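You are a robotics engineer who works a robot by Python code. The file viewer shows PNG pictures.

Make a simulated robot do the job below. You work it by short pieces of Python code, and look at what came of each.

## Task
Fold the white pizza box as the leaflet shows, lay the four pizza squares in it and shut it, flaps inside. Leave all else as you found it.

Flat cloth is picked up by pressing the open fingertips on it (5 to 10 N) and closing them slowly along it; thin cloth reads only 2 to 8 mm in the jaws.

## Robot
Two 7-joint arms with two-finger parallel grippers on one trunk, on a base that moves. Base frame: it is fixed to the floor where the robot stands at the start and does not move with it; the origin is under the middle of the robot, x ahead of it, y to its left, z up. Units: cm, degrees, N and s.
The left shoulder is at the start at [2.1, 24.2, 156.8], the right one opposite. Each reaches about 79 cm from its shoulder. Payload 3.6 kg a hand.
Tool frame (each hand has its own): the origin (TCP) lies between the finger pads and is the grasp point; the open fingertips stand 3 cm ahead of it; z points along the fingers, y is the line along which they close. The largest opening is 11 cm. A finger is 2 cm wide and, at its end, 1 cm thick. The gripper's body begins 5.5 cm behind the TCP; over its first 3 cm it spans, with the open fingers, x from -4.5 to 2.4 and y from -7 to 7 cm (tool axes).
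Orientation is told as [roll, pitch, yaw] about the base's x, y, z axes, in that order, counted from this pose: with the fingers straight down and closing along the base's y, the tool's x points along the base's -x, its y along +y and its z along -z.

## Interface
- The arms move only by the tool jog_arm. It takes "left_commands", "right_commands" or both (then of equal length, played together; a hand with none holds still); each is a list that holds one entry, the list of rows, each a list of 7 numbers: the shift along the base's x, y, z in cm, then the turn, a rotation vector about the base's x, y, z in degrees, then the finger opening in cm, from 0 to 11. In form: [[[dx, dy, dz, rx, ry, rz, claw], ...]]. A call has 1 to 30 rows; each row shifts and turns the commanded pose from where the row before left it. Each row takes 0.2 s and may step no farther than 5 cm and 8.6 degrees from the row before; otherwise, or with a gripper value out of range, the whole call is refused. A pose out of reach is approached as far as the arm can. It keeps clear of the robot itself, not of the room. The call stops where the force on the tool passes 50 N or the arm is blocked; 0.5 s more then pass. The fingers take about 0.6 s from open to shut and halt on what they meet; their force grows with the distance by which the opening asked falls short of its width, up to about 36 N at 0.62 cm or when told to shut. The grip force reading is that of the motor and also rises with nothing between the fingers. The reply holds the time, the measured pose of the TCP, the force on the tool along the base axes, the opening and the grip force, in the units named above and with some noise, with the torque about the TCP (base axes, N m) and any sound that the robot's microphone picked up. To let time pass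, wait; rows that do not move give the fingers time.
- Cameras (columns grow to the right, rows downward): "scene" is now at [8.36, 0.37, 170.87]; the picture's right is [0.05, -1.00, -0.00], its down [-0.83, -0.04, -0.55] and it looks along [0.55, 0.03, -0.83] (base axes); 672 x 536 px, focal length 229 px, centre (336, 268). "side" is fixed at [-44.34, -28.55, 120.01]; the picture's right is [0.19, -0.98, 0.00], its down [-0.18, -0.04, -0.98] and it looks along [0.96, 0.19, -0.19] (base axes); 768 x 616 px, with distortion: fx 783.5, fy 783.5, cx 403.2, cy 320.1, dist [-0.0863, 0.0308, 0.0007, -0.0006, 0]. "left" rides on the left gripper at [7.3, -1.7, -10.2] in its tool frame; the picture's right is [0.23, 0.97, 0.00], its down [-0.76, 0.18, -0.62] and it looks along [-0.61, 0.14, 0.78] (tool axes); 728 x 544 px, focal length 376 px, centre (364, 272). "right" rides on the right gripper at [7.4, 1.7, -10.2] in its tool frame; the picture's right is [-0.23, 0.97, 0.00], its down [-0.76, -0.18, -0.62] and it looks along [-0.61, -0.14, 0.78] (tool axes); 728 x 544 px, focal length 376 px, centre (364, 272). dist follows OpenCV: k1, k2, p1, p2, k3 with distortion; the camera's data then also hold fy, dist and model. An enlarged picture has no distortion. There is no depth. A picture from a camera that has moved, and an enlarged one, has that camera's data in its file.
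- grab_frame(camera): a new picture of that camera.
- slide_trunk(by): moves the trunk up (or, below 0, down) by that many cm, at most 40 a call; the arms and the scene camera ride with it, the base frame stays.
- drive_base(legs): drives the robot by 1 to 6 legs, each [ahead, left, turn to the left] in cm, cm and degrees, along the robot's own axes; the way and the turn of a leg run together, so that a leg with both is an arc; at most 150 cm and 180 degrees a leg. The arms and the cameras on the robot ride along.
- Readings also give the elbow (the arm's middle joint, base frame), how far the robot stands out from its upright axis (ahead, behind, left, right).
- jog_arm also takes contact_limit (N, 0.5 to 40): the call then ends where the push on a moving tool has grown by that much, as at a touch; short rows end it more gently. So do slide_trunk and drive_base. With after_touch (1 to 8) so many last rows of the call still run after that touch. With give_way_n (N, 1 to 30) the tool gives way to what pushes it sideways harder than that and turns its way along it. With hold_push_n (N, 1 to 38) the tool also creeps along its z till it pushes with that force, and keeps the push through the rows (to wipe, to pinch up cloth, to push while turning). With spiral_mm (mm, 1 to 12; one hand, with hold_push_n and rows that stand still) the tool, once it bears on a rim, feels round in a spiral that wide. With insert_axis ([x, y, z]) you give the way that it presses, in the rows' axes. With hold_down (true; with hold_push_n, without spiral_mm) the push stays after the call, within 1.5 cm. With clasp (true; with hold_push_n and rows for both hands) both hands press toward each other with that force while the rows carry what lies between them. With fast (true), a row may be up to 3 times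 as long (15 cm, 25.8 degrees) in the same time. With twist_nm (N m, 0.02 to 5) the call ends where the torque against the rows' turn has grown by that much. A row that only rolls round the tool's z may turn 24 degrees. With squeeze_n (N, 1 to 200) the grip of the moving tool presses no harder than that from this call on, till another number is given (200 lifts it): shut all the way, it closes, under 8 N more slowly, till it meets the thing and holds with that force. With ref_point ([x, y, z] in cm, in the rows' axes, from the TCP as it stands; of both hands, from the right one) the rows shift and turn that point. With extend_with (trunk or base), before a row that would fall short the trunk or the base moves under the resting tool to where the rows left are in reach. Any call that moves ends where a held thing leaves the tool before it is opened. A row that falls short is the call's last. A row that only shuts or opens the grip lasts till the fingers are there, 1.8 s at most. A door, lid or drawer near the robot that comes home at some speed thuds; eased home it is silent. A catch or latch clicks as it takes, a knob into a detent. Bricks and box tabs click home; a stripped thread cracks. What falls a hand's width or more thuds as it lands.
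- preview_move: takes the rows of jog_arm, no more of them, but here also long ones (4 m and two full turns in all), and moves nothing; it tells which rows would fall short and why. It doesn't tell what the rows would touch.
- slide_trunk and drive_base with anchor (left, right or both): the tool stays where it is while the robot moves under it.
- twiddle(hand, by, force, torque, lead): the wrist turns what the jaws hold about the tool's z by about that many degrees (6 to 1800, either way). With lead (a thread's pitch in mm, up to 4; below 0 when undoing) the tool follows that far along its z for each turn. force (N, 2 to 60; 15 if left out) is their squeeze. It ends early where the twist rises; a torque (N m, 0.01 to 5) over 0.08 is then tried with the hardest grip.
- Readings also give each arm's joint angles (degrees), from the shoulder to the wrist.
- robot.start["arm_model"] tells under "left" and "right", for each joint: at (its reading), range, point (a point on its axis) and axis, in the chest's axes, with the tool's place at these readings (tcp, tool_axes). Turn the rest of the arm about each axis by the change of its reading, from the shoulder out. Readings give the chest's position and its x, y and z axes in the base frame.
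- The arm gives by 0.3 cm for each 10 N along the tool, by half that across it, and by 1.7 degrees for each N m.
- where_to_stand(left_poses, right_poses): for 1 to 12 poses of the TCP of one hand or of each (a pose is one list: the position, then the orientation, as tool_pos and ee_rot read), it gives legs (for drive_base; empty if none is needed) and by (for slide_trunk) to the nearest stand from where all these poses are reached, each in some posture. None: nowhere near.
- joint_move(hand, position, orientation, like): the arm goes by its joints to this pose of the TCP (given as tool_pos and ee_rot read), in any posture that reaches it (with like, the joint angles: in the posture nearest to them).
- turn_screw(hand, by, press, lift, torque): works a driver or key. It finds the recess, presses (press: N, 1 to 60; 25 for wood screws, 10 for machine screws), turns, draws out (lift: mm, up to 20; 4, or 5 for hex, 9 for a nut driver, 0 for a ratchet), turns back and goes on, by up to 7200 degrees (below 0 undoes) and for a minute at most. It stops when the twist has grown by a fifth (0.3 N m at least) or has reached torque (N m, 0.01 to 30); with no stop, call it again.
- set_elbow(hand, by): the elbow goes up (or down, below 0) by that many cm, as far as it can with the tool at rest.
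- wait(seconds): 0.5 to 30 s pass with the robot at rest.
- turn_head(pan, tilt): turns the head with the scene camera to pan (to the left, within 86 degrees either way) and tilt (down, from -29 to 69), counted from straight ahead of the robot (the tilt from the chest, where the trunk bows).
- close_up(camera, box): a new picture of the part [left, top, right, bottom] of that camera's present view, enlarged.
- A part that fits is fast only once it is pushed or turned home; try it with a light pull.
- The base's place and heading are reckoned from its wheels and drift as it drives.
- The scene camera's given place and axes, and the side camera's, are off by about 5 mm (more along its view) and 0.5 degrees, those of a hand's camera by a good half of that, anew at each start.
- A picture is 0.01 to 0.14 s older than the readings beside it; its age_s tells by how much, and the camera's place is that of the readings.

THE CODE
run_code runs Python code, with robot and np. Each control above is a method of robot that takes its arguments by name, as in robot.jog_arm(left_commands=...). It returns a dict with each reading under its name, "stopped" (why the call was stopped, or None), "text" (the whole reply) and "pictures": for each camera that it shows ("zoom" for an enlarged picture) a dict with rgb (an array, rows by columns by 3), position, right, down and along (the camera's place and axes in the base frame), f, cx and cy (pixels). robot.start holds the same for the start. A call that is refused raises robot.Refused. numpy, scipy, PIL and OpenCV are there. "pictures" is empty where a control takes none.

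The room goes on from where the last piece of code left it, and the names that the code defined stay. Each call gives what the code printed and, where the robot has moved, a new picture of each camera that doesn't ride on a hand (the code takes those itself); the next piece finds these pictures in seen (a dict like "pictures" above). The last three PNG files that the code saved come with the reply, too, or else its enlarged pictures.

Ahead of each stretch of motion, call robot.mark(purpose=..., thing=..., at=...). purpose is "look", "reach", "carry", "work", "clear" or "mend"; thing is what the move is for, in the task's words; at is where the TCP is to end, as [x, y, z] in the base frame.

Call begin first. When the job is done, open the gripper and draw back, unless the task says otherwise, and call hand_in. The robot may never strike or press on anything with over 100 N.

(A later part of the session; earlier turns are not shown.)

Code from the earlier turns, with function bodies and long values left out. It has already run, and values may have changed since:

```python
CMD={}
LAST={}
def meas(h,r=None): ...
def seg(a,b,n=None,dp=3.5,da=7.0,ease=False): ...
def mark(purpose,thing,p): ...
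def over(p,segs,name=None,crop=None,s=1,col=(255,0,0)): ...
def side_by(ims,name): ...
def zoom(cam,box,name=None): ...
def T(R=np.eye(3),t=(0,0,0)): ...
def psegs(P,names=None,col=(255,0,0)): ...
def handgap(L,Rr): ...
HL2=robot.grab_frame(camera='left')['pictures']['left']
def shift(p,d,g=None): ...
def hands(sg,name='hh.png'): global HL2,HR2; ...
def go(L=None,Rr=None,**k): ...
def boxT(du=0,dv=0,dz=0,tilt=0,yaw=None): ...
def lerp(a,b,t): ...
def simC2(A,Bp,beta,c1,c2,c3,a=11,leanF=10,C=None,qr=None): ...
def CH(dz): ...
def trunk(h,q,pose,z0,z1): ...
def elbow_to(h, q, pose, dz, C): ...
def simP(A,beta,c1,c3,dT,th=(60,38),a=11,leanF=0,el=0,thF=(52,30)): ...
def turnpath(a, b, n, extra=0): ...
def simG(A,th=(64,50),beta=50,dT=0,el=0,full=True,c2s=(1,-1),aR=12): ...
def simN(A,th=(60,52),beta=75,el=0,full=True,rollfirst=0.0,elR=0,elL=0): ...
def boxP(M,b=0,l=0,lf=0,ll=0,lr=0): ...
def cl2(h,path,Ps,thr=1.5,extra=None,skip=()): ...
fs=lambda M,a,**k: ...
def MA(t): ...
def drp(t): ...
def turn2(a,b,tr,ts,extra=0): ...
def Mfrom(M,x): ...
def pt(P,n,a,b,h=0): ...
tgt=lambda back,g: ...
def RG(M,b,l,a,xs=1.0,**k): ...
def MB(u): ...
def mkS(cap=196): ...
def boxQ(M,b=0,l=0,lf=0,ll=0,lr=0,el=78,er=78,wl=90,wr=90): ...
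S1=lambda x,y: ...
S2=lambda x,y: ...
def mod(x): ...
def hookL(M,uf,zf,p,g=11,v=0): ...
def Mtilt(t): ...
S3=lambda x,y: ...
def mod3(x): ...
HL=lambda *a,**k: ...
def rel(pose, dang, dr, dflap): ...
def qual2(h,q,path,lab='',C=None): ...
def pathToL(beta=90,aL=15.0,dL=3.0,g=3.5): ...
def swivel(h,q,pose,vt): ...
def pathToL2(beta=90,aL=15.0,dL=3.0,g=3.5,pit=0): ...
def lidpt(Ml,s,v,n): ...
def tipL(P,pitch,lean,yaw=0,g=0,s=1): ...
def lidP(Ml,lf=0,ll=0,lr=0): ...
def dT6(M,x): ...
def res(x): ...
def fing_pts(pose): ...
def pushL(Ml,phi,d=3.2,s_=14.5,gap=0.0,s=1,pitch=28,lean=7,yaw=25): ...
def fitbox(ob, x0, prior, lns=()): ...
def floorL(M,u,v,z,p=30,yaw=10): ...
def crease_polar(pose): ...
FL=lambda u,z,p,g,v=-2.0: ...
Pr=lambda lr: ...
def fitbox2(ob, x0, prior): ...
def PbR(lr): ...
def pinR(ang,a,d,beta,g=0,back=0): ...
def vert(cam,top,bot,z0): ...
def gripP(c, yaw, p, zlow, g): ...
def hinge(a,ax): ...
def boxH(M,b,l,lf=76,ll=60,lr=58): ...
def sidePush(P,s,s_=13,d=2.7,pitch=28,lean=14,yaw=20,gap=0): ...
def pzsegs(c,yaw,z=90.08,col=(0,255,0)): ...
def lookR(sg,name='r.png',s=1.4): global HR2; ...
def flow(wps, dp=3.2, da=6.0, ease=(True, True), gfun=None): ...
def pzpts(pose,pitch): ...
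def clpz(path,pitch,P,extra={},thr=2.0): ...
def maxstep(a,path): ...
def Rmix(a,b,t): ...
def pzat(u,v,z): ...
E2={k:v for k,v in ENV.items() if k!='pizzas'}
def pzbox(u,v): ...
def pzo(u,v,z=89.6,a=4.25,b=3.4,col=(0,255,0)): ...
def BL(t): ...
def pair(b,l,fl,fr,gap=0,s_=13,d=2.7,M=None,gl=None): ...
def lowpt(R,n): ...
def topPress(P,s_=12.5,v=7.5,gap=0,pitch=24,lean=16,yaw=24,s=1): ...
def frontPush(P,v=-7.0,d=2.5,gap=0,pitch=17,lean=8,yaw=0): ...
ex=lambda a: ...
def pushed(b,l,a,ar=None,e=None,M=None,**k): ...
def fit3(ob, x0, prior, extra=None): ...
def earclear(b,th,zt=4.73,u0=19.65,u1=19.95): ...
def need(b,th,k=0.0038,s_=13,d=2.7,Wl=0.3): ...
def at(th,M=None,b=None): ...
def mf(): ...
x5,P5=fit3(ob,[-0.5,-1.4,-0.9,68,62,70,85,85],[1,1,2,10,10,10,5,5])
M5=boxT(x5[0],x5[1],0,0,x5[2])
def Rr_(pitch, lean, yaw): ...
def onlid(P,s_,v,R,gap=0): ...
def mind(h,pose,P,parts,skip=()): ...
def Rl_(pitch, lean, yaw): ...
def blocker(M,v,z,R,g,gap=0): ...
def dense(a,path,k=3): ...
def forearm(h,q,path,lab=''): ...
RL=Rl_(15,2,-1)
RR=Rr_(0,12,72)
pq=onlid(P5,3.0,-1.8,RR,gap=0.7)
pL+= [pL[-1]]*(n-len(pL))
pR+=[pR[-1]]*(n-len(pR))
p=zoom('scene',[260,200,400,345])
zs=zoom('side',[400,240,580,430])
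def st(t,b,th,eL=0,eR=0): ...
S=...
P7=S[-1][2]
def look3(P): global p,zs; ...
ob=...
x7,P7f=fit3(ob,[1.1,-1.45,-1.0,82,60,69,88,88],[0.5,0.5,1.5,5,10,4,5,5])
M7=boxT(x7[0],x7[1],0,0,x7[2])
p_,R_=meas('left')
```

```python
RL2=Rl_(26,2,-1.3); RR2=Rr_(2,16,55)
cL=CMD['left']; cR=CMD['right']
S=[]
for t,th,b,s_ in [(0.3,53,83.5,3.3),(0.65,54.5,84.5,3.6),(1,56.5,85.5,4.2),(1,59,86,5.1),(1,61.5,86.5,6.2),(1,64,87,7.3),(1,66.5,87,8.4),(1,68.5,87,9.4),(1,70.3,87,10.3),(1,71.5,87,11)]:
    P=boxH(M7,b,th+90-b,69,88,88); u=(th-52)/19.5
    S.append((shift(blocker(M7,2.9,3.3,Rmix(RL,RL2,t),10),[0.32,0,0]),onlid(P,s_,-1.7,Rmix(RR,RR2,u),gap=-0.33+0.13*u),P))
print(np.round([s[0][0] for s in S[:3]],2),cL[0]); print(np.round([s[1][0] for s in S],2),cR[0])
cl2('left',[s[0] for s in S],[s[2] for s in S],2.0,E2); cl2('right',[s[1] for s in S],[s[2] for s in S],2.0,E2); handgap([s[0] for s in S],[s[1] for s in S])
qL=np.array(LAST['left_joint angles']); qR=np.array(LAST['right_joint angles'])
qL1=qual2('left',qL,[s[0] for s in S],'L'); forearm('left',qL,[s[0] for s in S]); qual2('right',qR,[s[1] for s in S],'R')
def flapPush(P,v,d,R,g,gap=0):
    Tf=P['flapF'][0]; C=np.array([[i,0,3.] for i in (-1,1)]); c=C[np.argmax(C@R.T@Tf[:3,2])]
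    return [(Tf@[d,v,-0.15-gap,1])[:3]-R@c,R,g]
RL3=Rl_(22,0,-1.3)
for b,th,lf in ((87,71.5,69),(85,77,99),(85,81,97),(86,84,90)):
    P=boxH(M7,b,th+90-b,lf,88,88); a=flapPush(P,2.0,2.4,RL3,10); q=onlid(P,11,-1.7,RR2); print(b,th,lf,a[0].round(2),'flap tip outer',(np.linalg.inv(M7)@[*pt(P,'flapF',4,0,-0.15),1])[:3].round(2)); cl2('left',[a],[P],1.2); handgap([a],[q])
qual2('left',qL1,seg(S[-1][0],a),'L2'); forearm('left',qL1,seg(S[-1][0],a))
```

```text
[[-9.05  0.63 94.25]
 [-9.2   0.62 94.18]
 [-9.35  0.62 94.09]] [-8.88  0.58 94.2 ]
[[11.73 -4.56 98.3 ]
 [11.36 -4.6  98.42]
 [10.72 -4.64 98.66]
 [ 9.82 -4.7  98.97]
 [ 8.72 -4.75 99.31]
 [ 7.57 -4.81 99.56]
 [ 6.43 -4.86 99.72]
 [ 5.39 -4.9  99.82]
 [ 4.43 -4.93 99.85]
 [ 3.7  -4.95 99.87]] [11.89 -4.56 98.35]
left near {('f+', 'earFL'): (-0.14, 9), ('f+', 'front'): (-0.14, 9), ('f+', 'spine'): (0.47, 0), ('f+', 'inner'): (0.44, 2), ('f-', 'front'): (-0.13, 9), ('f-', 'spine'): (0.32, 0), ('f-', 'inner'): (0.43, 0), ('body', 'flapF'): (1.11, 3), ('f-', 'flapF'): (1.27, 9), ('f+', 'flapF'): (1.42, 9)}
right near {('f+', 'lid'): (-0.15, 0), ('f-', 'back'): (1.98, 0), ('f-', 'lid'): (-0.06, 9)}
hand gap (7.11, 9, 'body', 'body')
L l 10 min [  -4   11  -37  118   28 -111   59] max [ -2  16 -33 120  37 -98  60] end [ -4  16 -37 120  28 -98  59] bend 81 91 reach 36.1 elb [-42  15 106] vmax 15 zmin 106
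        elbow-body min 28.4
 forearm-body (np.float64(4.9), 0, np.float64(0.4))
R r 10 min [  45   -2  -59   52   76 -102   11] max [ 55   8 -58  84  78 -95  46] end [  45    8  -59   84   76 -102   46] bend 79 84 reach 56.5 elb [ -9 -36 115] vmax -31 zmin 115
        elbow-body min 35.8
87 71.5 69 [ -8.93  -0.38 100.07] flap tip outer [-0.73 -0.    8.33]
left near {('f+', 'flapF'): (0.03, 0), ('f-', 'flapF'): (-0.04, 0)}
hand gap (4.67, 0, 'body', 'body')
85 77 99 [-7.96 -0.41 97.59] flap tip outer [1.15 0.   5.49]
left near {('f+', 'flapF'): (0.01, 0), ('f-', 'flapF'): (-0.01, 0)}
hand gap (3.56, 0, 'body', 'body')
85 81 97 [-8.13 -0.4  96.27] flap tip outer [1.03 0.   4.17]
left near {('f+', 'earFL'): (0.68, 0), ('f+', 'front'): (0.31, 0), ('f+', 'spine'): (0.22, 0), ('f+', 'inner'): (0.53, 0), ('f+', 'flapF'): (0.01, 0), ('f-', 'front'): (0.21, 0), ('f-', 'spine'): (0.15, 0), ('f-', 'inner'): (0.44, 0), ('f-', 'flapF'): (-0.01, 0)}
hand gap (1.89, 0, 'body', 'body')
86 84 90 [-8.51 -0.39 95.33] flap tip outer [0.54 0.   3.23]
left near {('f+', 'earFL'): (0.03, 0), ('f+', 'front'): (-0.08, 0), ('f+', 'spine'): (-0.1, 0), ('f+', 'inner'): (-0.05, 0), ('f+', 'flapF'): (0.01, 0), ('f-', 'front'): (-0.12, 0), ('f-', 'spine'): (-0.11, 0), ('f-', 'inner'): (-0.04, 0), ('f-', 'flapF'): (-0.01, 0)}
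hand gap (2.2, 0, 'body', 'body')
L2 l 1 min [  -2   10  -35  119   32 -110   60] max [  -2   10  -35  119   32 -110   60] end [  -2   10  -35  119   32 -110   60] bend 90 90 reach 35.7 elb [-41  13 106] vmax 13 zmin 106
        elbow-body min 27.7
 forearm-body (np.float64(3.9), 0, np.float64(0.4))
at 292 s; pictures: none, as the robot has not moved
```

```python
RR2=Rr_(0,16,52); S=[]
for t,th,b,s_ in [(0.3,53,83.5,3.3),(0.65,54.5,84.5,3.6),(1,56.5,85.5,4.2),(1,59,86,5.0),(1,61.5,86.5,5.9),(1,64,87,6.9),(1,66.5,87,7.9),(1,68.5,87,8.8),(1,70.3,87,9.5),(1,71.3,87,10)]:
    P=boxH(M7,b,th+90-b,69,88,88); u=(th-52)/19.3
    S.append((shift(blocker(M7,2.9,3.3,Rmix(RL,RL2,t),10),[0.32,0,0]),onlid(P,s_,-1.7,Rmix(RR,RR2,u),gap=-0.33+0.13*u),P))
mark('work','lid',S[-1][1][0])
r=go([s[0] for s in S]+[S[-1][0]]*2,[s[1] for s in S]+[S[-1][1]]*2,contact_limit=9); mf()
P8=S[-1][2]; look3(P8)
```

```text
t 295.4 stopped: None
L p [-9.35  0.78 94.23] err [-0.    0.16  0.14] 0.6 z [ 0.43 -0.03 -0.9 ] x [-0.9   0.02 -0.44] F [-0.9 -0.2  0.4] M [-0.01  0.05 -0.08] g 9.97 0.0
   q [ -4.  16. -36. 120.  28. -99.  58.] elbow [-42.2  15.4 106.3]
R p [ 4.76 -5.08 99.52] err [-0.01 -0.04  0.  ] 0.3 z [-0.    0.28 -0.96] x [-0.63 -0.75 -0.22] F [ 1.31  0.5  -0.2 ] M [ 0.    0.   -0.02] g 0.0 28.1
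   q [  46.    7.  -58.   80.   78. -102.   46.] elbow [ -9.1 -35.4 115.4]
  | left joints allow a turn about the tool's z of: [320.0, -50.0]
  | right joints allow a turn about the tool's z of: [130.0, -220.0]
  | stops so far: 1
left mean F [-1.35  0.09 -0.37]
right mean F [1.18 0.34 0.66]
at 295 s; pictures: scene, side, hh.png, s.png, zs.png
```

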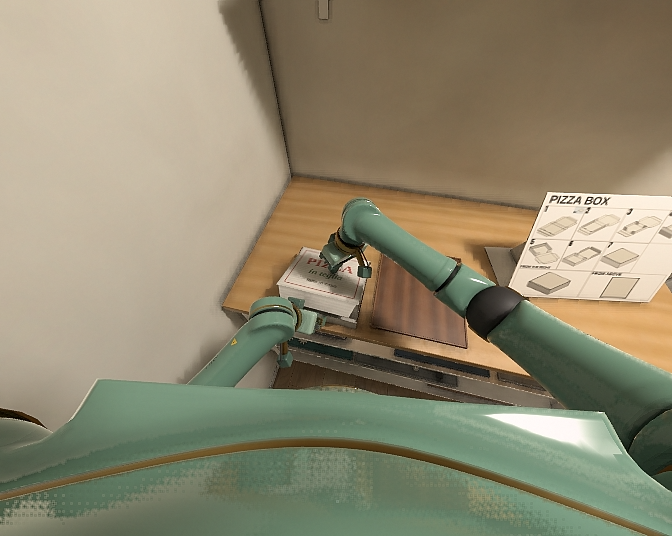

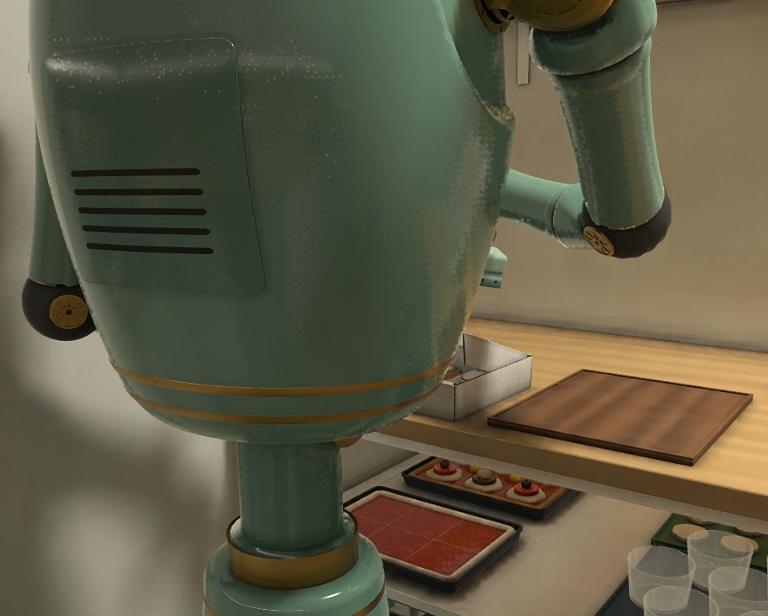

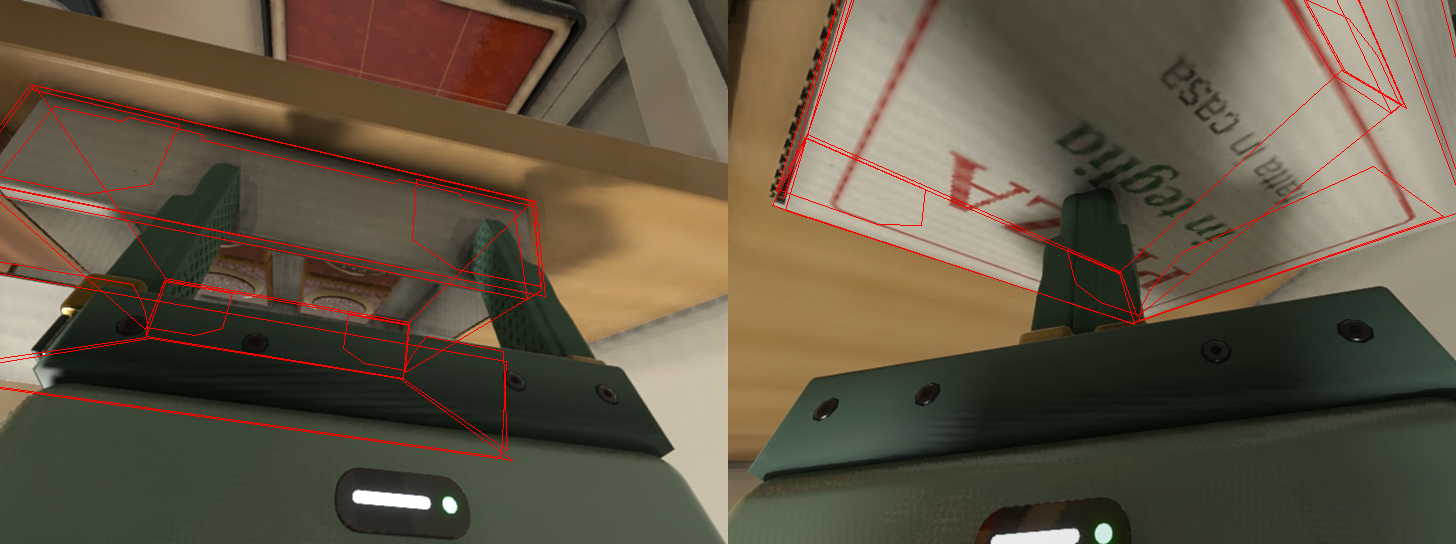

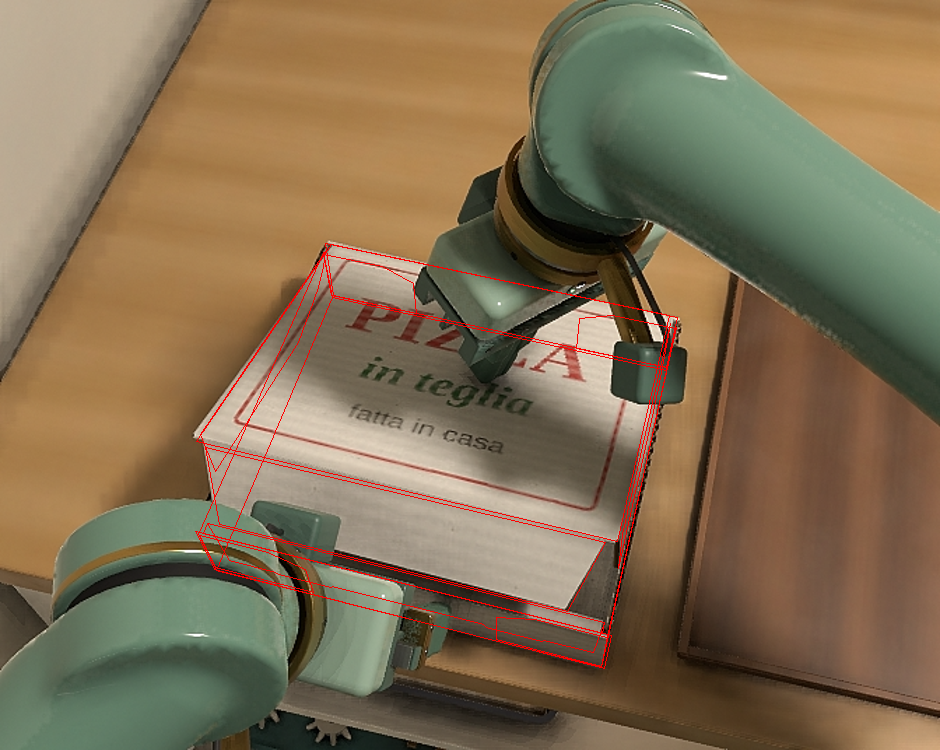

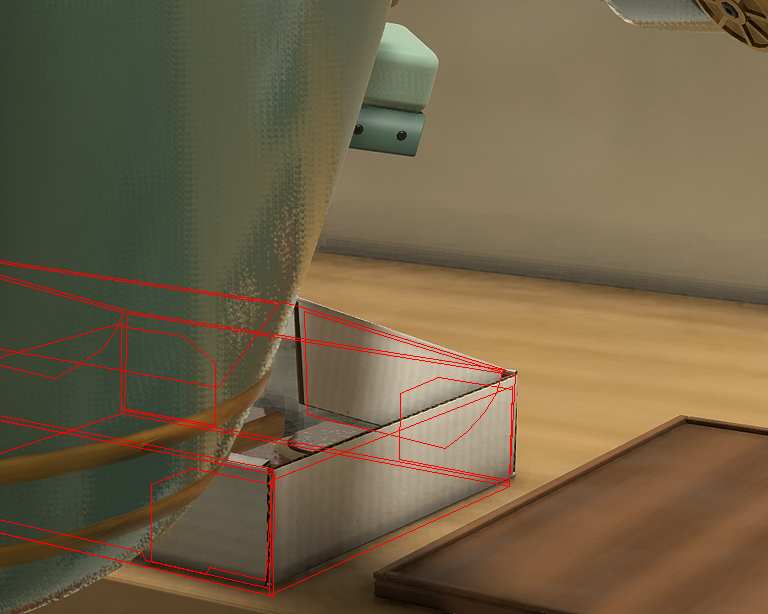

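```python
RL3=Rl_(22,0,-1.3)
def cornerL(u,z,M=None,v=2.0,R=None,g=10):
    R=RL3 if R is None else R; return [((M7 if M is None else M)@[u,v,z,1])[:3]-R@np.array([-1,0,3.]),R,g]
def boxc(P,n,a,b,h=0,M=None): return (np.linalg.inv(M7 if M is None else M)@[*pt(P,n,a,b,h),1])[:3]
for b,th,lf in ((87,71.3,69),(87,75,69),(86,75.5,85),(85.5,76,104),(85.5,78,102),(85.5,80.5,98)):
    P=boxH(M7,b,th+90-b,lf,88,88); print(b,th,lf,'outer face at d=4,3.2,2.5,0:',[boxc(P,'flapF',d,0,-0.15)[[0,2]].round(2).tolist() for d in (4,3.2,2.5,0)])
zl=zoom('left',[180,180,560,380]); over(zl,psegs(P8,['front','spine','flapF']),'z.png',s=1.5)
p2=zoom('scene',[325,295,370,335]); over(p2,psegs(P8,['front','spine','flapF','inner']),'s.png')
```

```text
87 71.3 69 outer face at d=4,3.2,2.5,0: [[-0.72, 8.4], [-0.21, 9.01], [0.24, 9.55], [1.84, 11.48]]
87 75 69 outer face at d=4,3.2,2.5,0: [[-0.88, 7.05], [-0.41, 7.7], [-0.0, 8.26], [1.47, 10.29]]
86 75.5 85 outer face at d=4,3.2,2.5,0: [[0.14, 6.27], [0.41, 7.03], [0.64, 7.69], [1.47, 10.05]]
85.5 76 104 outer face at d=4,3.2,2.5,0: [[1.46, 5.78], [1.46, 6.58], [1.46, 7.28], [1.46, 9.78]]
85.5 78 102 outer face at d=4,3.2,2.5,0: [[1.31, 5.13], [1.31, 5.93], [1.31, 6.63], [1.31, 9.13]]
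85.5 80.5 98 outer face at d=4,3.2,2.5,0: [[1.05, 4.33], [1.07, 5.13], [1.09, 5.83], [1.16, 8.33]]
at 295 s; pictures: z.png, s.png
```

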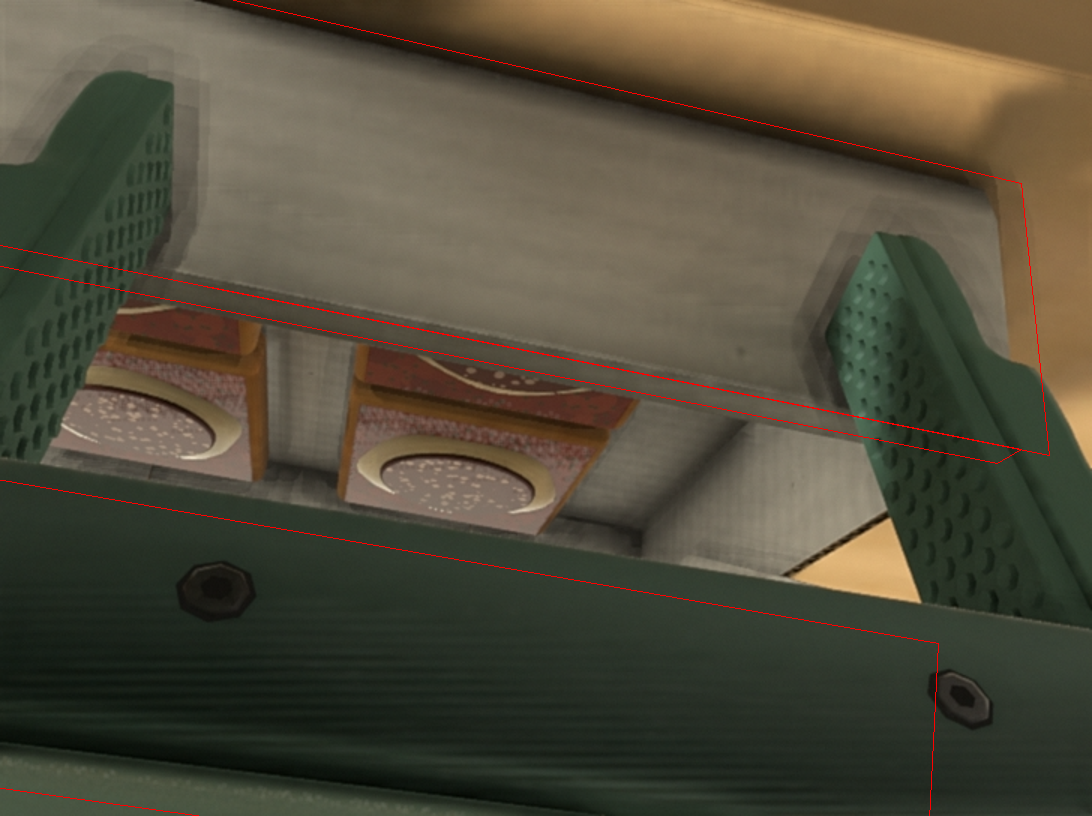

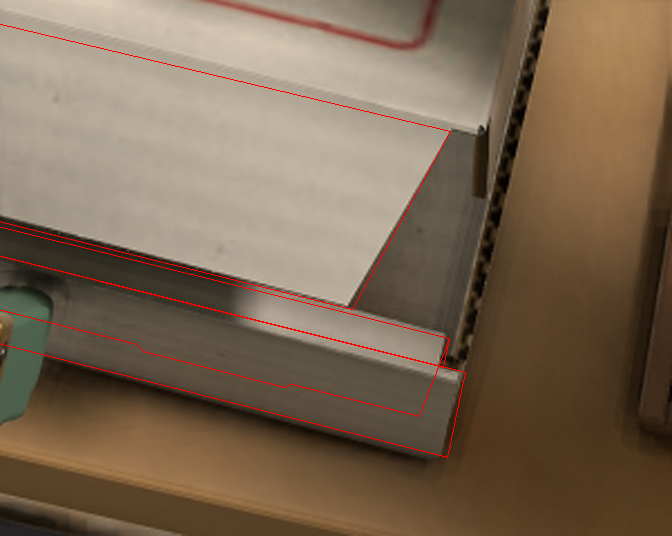

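```python
cL=CMD['left']; cR=CMD['right']
def top(b,th,gap=-0.2,M=None,s_=10): return onlid(boxH(M7 if M is None else M,b,th+90-b,69,88,88),s_,-1.7,RR2,gap=gap)
Ls=[cornerL(-0.9,4.1,v=2.8,R=Rmix(RL2,RL3,0.2)),cornerL(-1.5,5.5,v=2.5,R=Rmix(RL2,RL3,0.6)),cornerL(-1.6,6.9,v=2.1),cornerL(-1.1,7.55),cornerL(-0.45,7.6),cornerL(0.15,7.55),cornerL(0.75,7.45),cornerL(1.3,7.35),cornerL(1.75,7.3)]
BT=[(87,71.6,69),(87,72.6,69),(87,73.8,69),(87,74.7,69),(87,75,69),(86.6,75.3,79),(86.2,75.6,89),(85.8,75.9,98),(85.5,76.2,104)]
Rs=[top(b,th) for b,th,_ in BT]; Ps=[boxH(M7,b,th+90-b,lf,88,88) for b,th,lf in BT]
cl2('left',Ls[:4],Ps[:4],1.5); cl2('left',Ls[4:],Ps[4:],1.5); handgap(Ls,Rs); maxstep(cL,Ls)
qual2('left',LAST['left_joint angles'],Ls,'L'); forearm('left',np.array(LAST['left_joint angles']),Ls)
mark('work','lid front flap',Ls[-1][0])
r=go(Ls+[Ls[-1]]*2,Rs+[Rs[-1]]*2,contact_limit=16); mf()
P9=Ps[-1]; look3(P9)
```

```text
left near {('f+', 'earFL'): (0.76, 0), ('f+', 'front'): (0.76, 0), ('f+', 'spine'): (1.18, 0), ('f+', 'inner'): (1.36, 0), ('f-', 'front'): (0.74, 0), ('f-', 'spine'): (1.09, 0), ('f-', 'inner'): (1.34, 0), ('f+', 'flapF'): (0.45, 3), ('f-', 'flapF'): (0.38, 3)}
left near {('f+', 'flapF'): (-0.13, 4), ('f-', 'flapF'): (-0.13, 3), ('f+', 'lid'): (0.9, 4), ('f-', 'spine'): (1.35, 4), ('f-', 'lid'): (0.91, 4), ('f+', 'spine'): (1.45, 4), ('f-', 'front'): (1.5, 4)}
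hand gap (4.24, 8, 'body', 'body')
rows 9 max step 1.59 1.79
L l 9 min [  -6    6  -36  121   28 -118   60] max [   0   15  -33  126   35 -101   61] end [   0    6  -33  121   35 -117   60] bend 83 96 reach 34.8 elb [-39  11 106] vmax 15 zmin 106
        elbow-body min 26.1
 forearm-body (np.float64(2.1), 3, np.float64(0.4))
t 299.1 stopped: None
L p [-7.5  -0.31 97.97] err [-0.03  0.1   0.16] 0.5 z [ 0.37  0.   -0.93] x [-0.93  0.03 -0.37] F [-2.83 -0.32  0.  ] M [-0.    0.05 -0.1 ] g 9.97 0.0
   q [  -0.    6.  -33.  121.   35. -118.   60.] elbow [-39.4  10.8 105.5]
R p [ 4.64 -4.99 98.78] err [-0.01  0.05  0.09] 0.3 z [-0.    0.28 -0.96] x [-0.63 -0.75 -0.22] F [0.38 0.61 1.9 ] M [0.01 0.02 0.  ] g 0.0 27.9
   q [  45.    7.  -58.   79.   77. -101.   45.] elbow [ -9.3 -35.8 115. ]
  | left joints allow a turn about the tool's z of: [320.0, -30.0]
  | right joints allow a turn about the tool's z of: [130.0, -220.0]
  | stops so far: 1
left mean F [-2.13  0.13 -0.1 ]
right mean F [0.6  0.76 1.22]
at 299 s; pictures: scene, side, hh.png, s.png, zs.png
```

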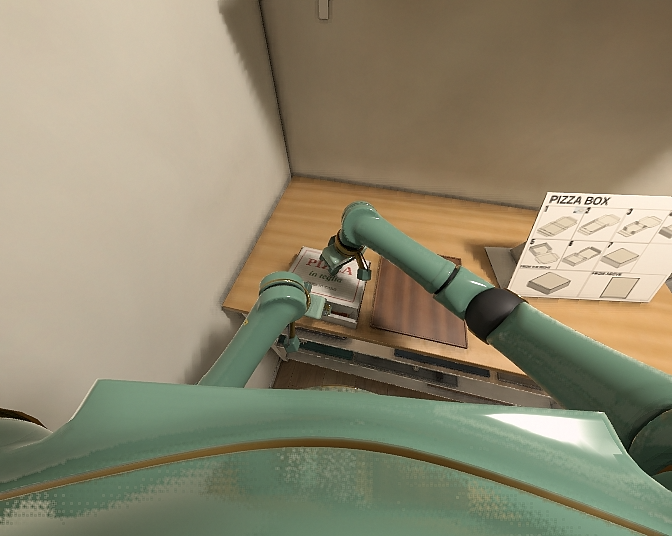

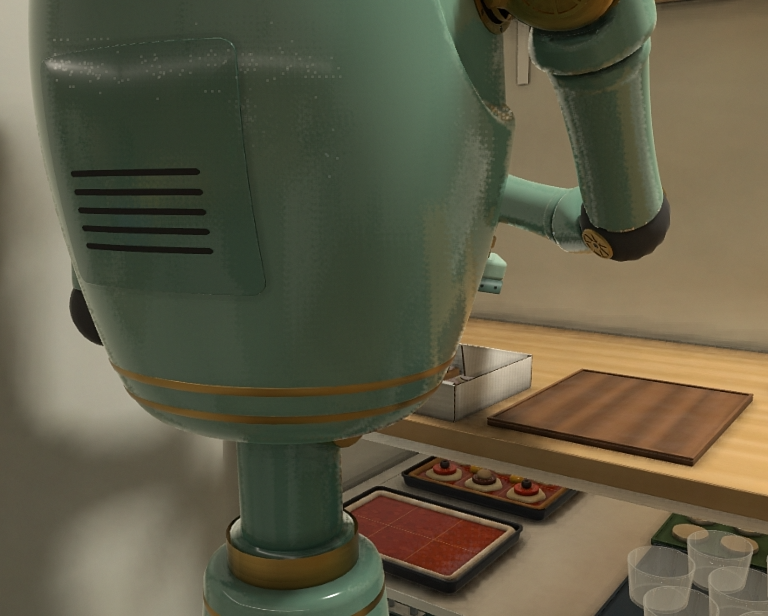

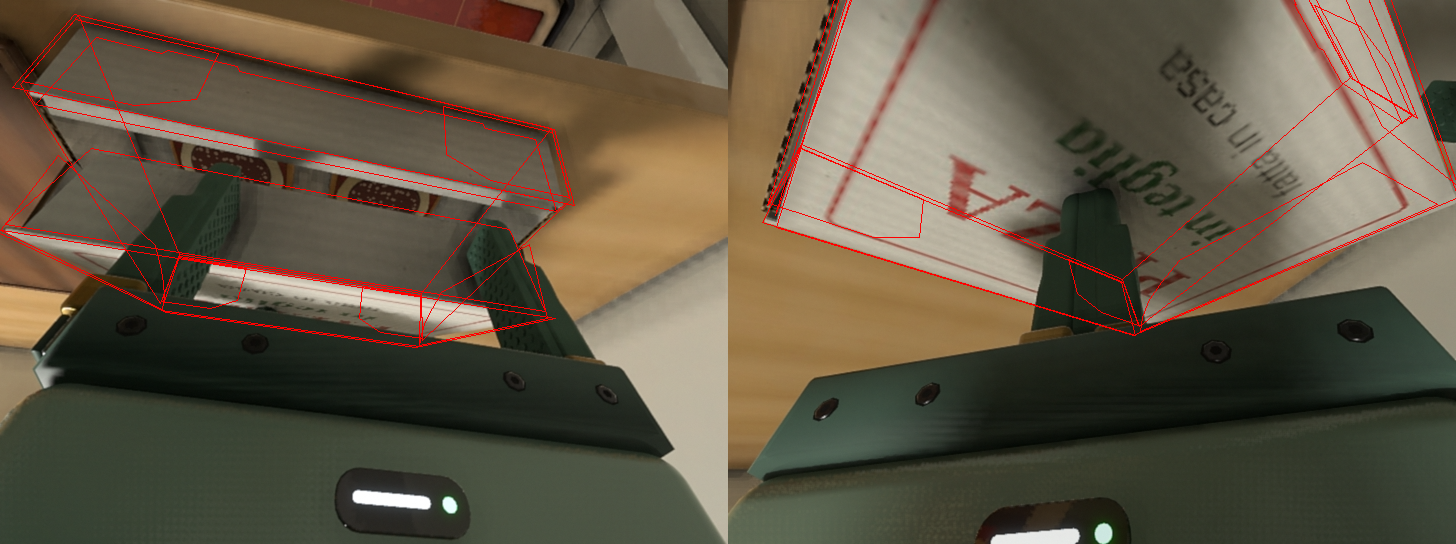

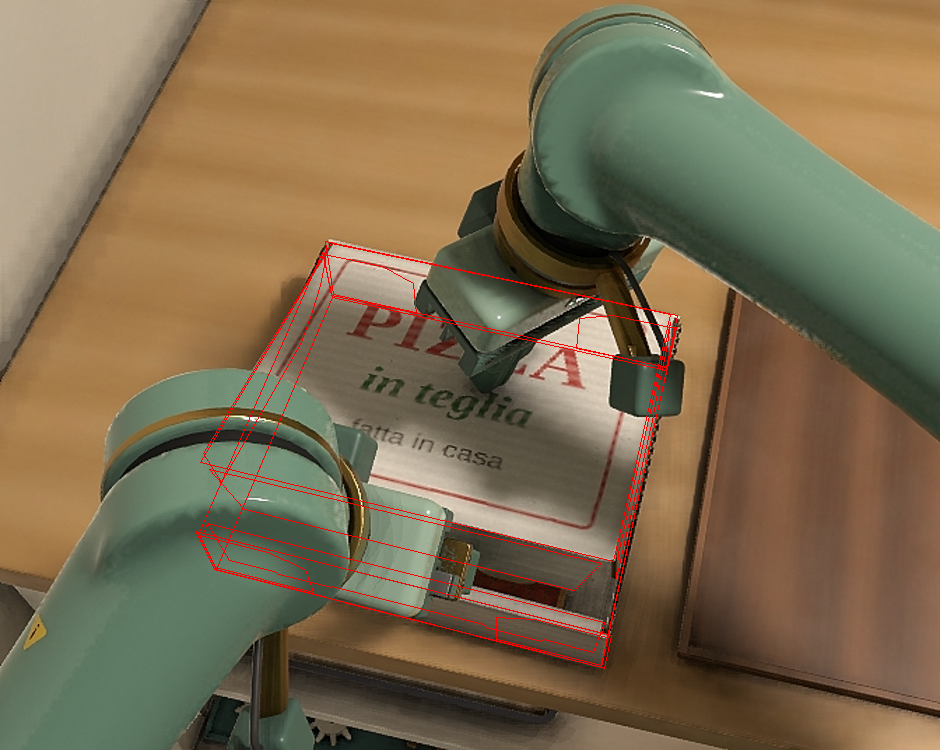

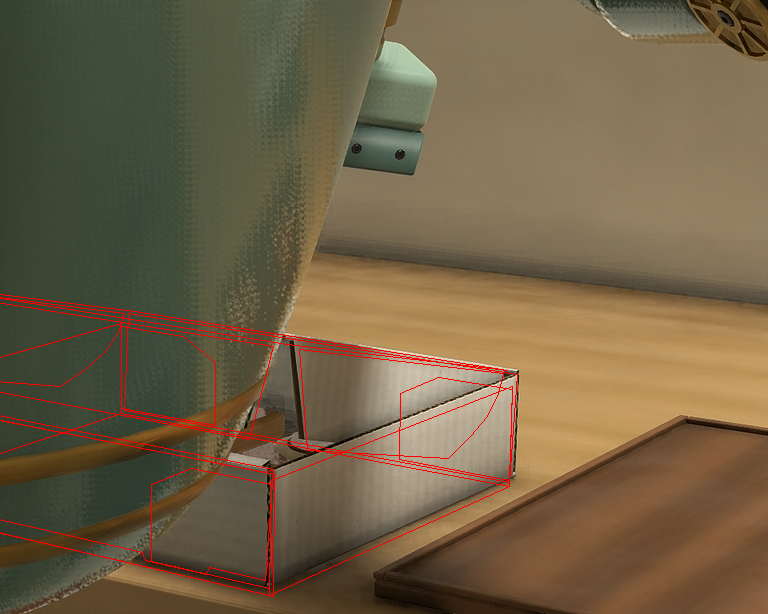

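```python
za=zoom('left',[450,170,590,290]); zb=zoom('left',[0,80,160,240])
side_by([over(zb,[]),over(za,[])],'z.png')
p2=zoom('scene',[325,295,370,335]); over(p2,psegs(P9,['front','spine','flapF']),'s.png')
```

```text
at 299 s; pictures: z.png, s.png
```

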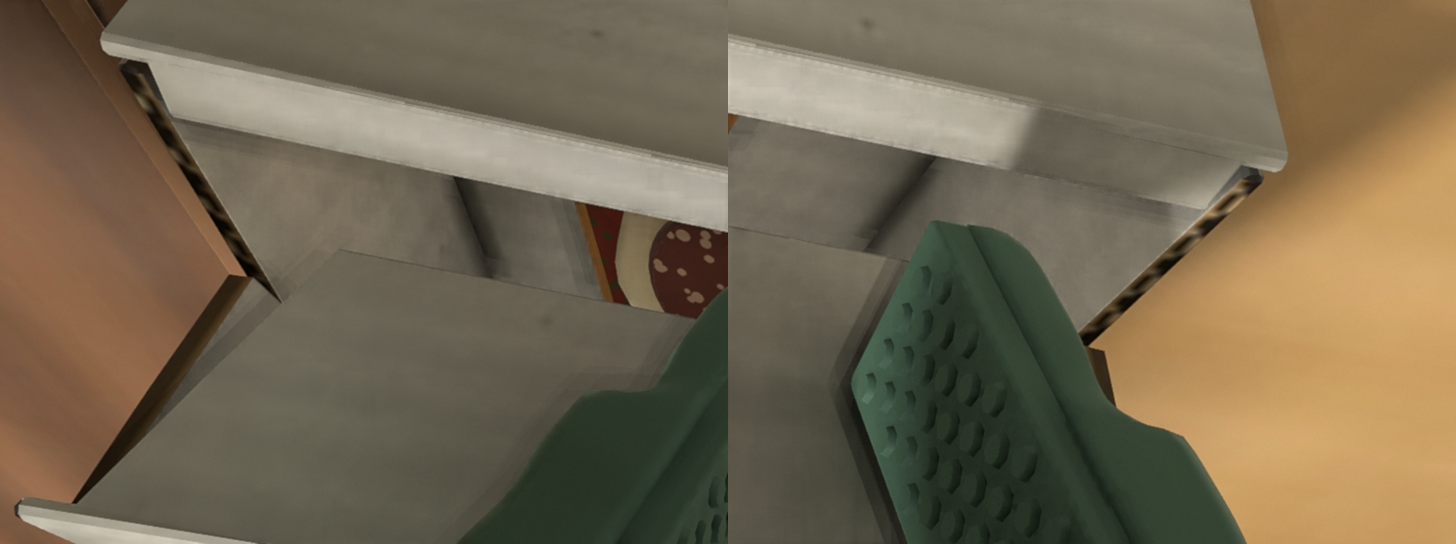

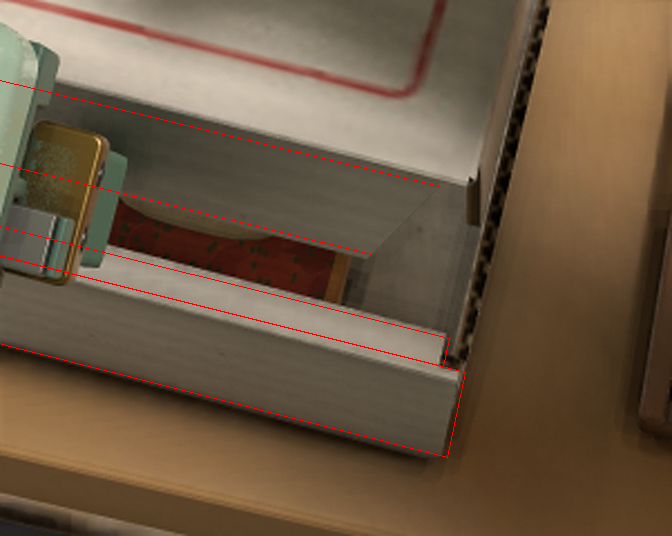

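```python
Ls=[cornerL(1.7,7.05),cornerL(1.6,6.75),cornerL(1.5,6.5),cornerL(1.35,6.4),cornerL(0.9,6.4),cornerL(0.1,6.6),cornerL(-0.8,7.0),cornerL(-1.3,7.4)]
BT=[(85.5,77.2,103),(85.5,78.6,102),(85.5,80,101),(85.7,81.2,99),(86,82,94),(86.5,83,92),(87,84.3,90),(87.3,85.3,89)]
Rs=[top(b,th) for b,th,_ in BT]; Ps=[boxH(M7,b,th+90-b,lf,88,88) for b,th,lf in BT]
cl2('left',Ls,Ps,1.0); handgap(Ls,Rs); qual2('left',LAST['left_joint angles'],Ls,'L'); forearm('left',np.array(LAST['left_joint angles']),Ls)
mark('work','lid',Rs[-1][0])
r=go(Ls+[Ls[-1]]*2,Rs+[Rs[-1]]*2,contact_limit=8); mf()
P10=Ps[-1]; look3(P10)
```

```text
left near {('f+', 'lid'): (0.69, 3), ('f+', 'flapF'): (-0.14, 2), ('f-', 'lid'): (0.7, 3), ('f-', 'flapF'): (-0.13, 2), ('f+', 'spine'): (0.7, 3), ('f-', 'front'): (0.69, 3), ('f-', 'spine'): (0.6, 3), ('f+', 'front'): (0.78, 3), ('f-', 'inner'): (0.91, 3)}
hand gap (2.53, 1, 'body', 'body')
L l 8 min [  -5    7  -34  120   33 -118   60] max [   0    8  -33  126   34 -115   62] end [  -5    8  -34  126   33 -118   62] bend 93 95 reach 35.1 elb [-42  12 106] vmax 12 zmin 106
        elbow-body min 26.3
 forearm-body (np.float64(2.1), 7, np.float64(0.4))
t 302.3 stopped: None
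L p [-10.39  -0.27  98.13] err [0.13 0.07 0.22] 0.4 z [ 0.38  0.   -0.93] x [-0.93  0.03 -0.38] F [-0.6  -0.61  0.7 ] M [-0.    0.01 -0.03] g 9.97 0.1
   q [  -5.    8.  -34.  126.   33. -118.   61.] elbow [-42.   11.3 105.8]
R p [ 2.55 -3.71 97.59] err [-0.12  0.1   0.11] 0.3 z [ 0.    0.28 -0.96] x [-0.63 -0.75 -0.22] F [1.02 1.13 2.1 ] M [ 0.01 -0.05  0.04] g 0.0 27.5
   q [ 43.   5. -60.  80.  74. -99.  47.] elbow [-10.1 -34.8 114.5]
  | left joints allow a turn about the tool's z of: [320.0, -30.0]
  | right joints allow a turn about the tool's z of: [130.0, -220.0]
  | stops so far: 1
left mean F [-0.34 -0.36 -0.03]
right mean F [1.06 0.85 2.45]
at 302 s; pictures: scene, side, hh.png, s.png, zs.png
```

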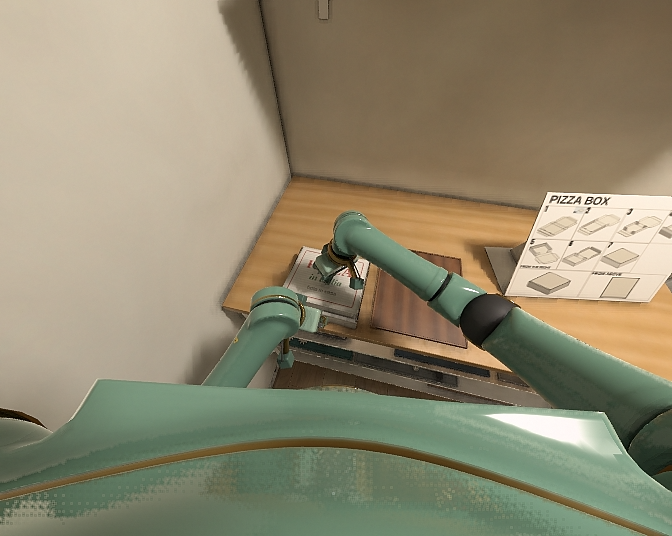

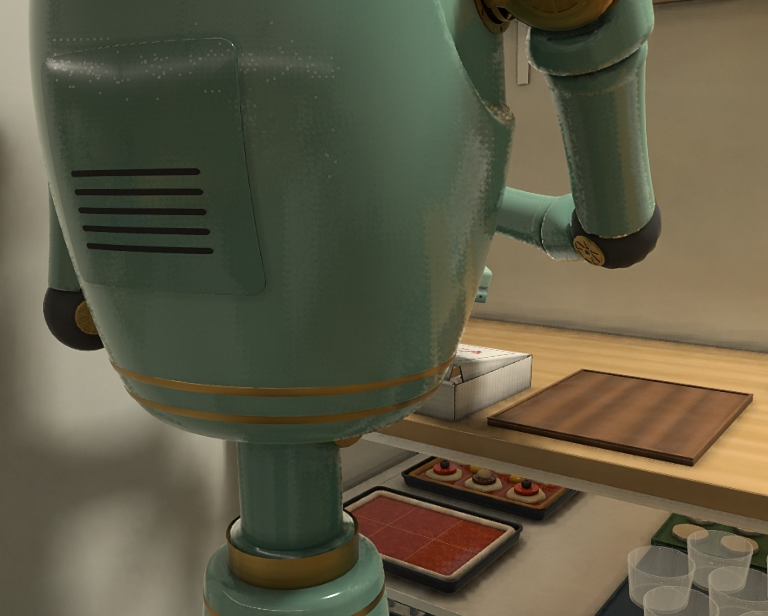

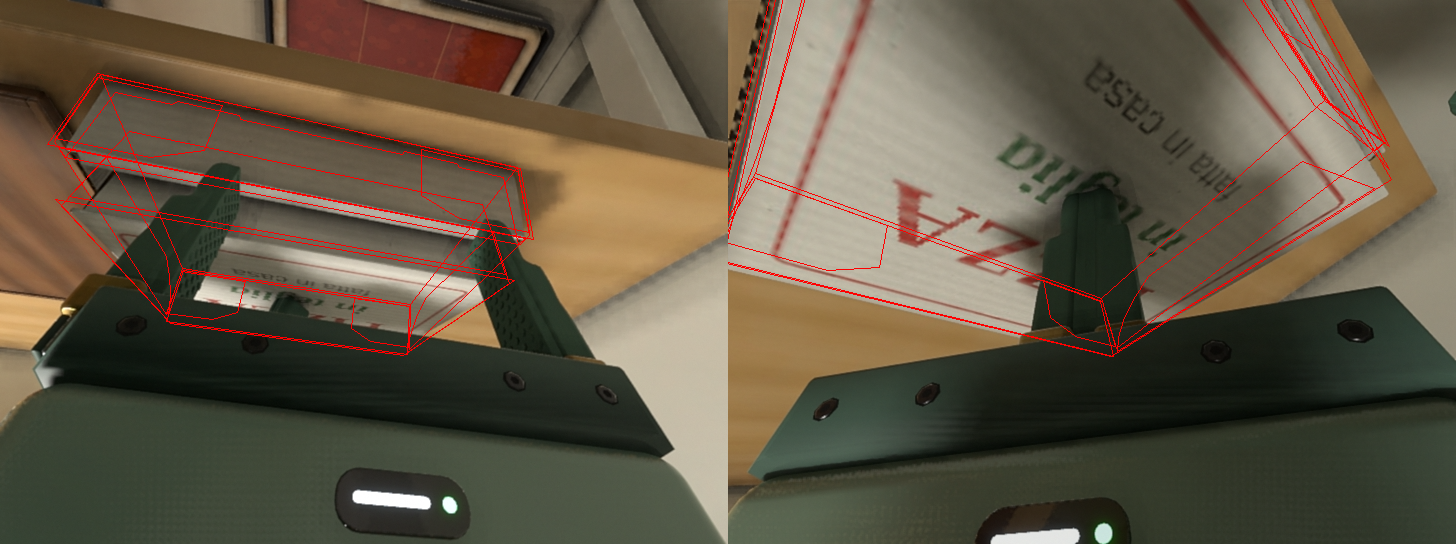

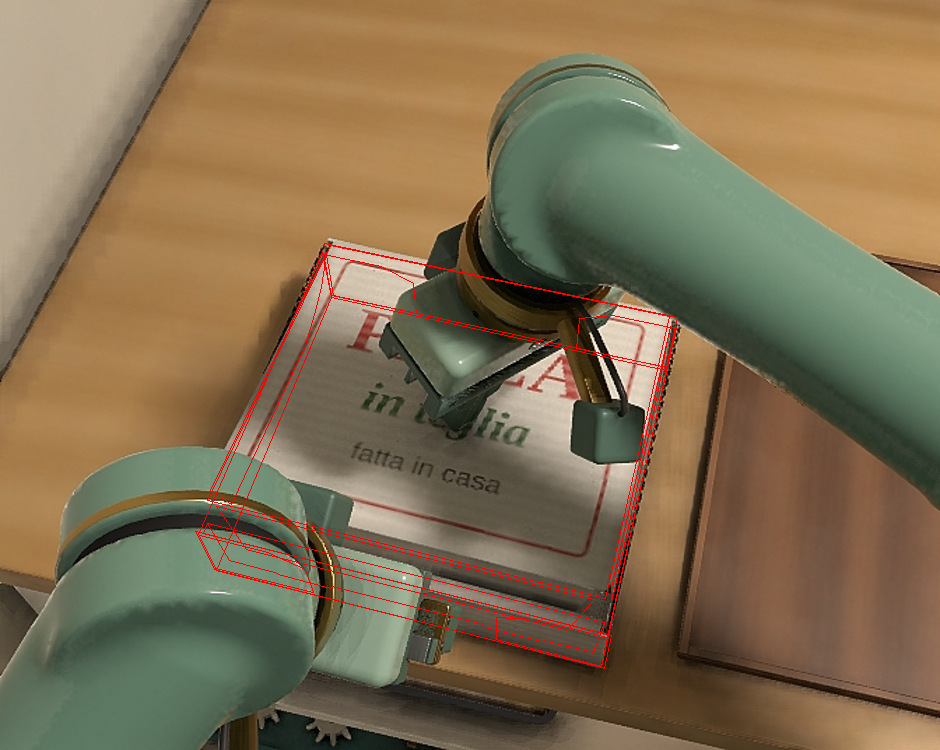

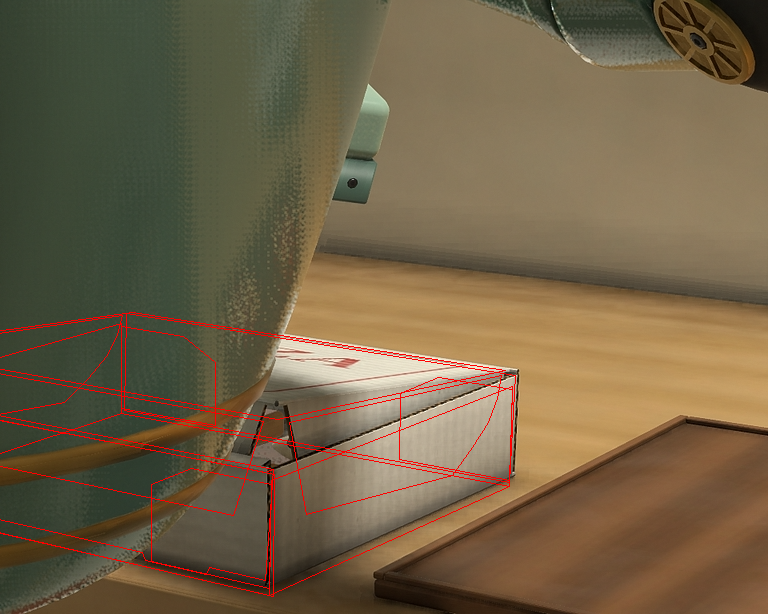

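```python
zs2=zoom('side',[430,340,540,430]); over(zs2,[],'zs.png')
zb=zoom('left',[20,60,240,260]); over(zb,psegs(P10),'z.png')
p_,R_=meas('right'); C=np.array([[i,j,3.] for i in (-1,1) for j in (-1,1)])@R_.T+p_; print((np.c_[C,np.ones(4)]@np.linalg.inv(M7).T)[:,:3].round(2))
print(boxc(P10,'lid',12,0,-0.15),boxc(P10,'lid',10,0,-0.15))
```

```text
[[11.18 -0.06  6.65]
 [ 9.6   1.11  7.  ]
 [ 9.96 -1.59  6.22]
 [ 8.38 -0.42  6.57]]
[8.1  0.   6.48] [10.1   0.    6.31]
at 302 s; pictures: zs.png, z.png
```

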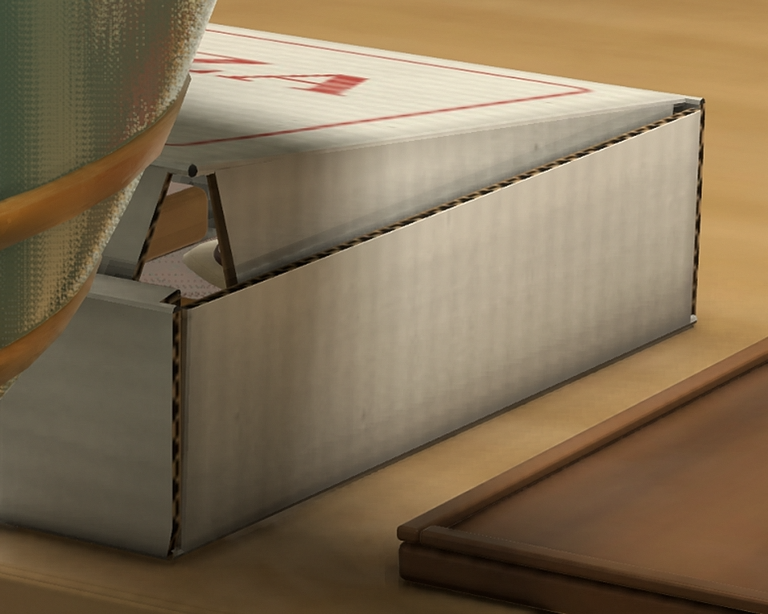

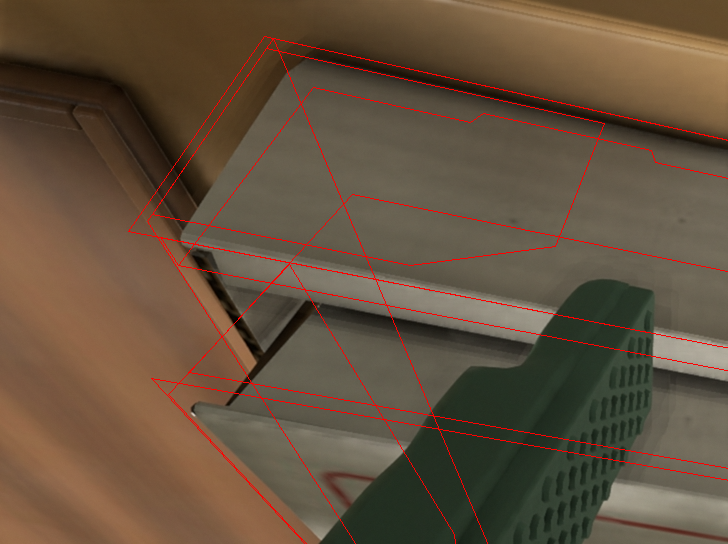

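```python
cR=CMD['right']; tg=shift(cR,[-0.35,0,-1.25])
mark('work','lid',tg[0])
r=go(None,seg(cR,tg,n=5)+[tg]*2,contact_limit=9); mf()
P11=boxH(M7,88,92,69+20,88,88); look3(P11)
zs2=zoom('side',[430,340,540,430]); over(zs2,[],'zs.png')
```

```text
t 303.9 stopped: None
L p [-10.37  -0.28  98.14] err [0.15 0.07 0.23] 0.4 z [ 0.38  0.   -0.93] x [-0.93  0.03 -0.38] F [ 0.31 -0.19 -0.2 ] M [ 0.    0.   -0.02] g 9.97 0.2
   q [  -5.    8.  -34.  126.   33. -118.   61.] elbow [-42.   11.3 105.8]
R p [ 2.39 -3.89 96.26] err [ 0.07 -0.07  0.03] 0.3 z [ 0.    0.28 -0.96] x [-0.63 -0.75 -0.22] F [1.75 0.26 2.8 ] M [-0.01 -0.04  0.01] g 0.0 28.1
   q [ 42.   5. -61.  78.  73. -97.  45.] elbow [-10.6 -35.  114.3]
  | right joints allow a turn about the tool's z of: [130.0, -220.0]
  | stops so far: 1
left mean F [ 0.25 -0.03 -0.25]
right mean F [ 1.7  -0.01  3.54]
at 304 s; pictures: scene, side, hh.png, s.png, zs.png
```

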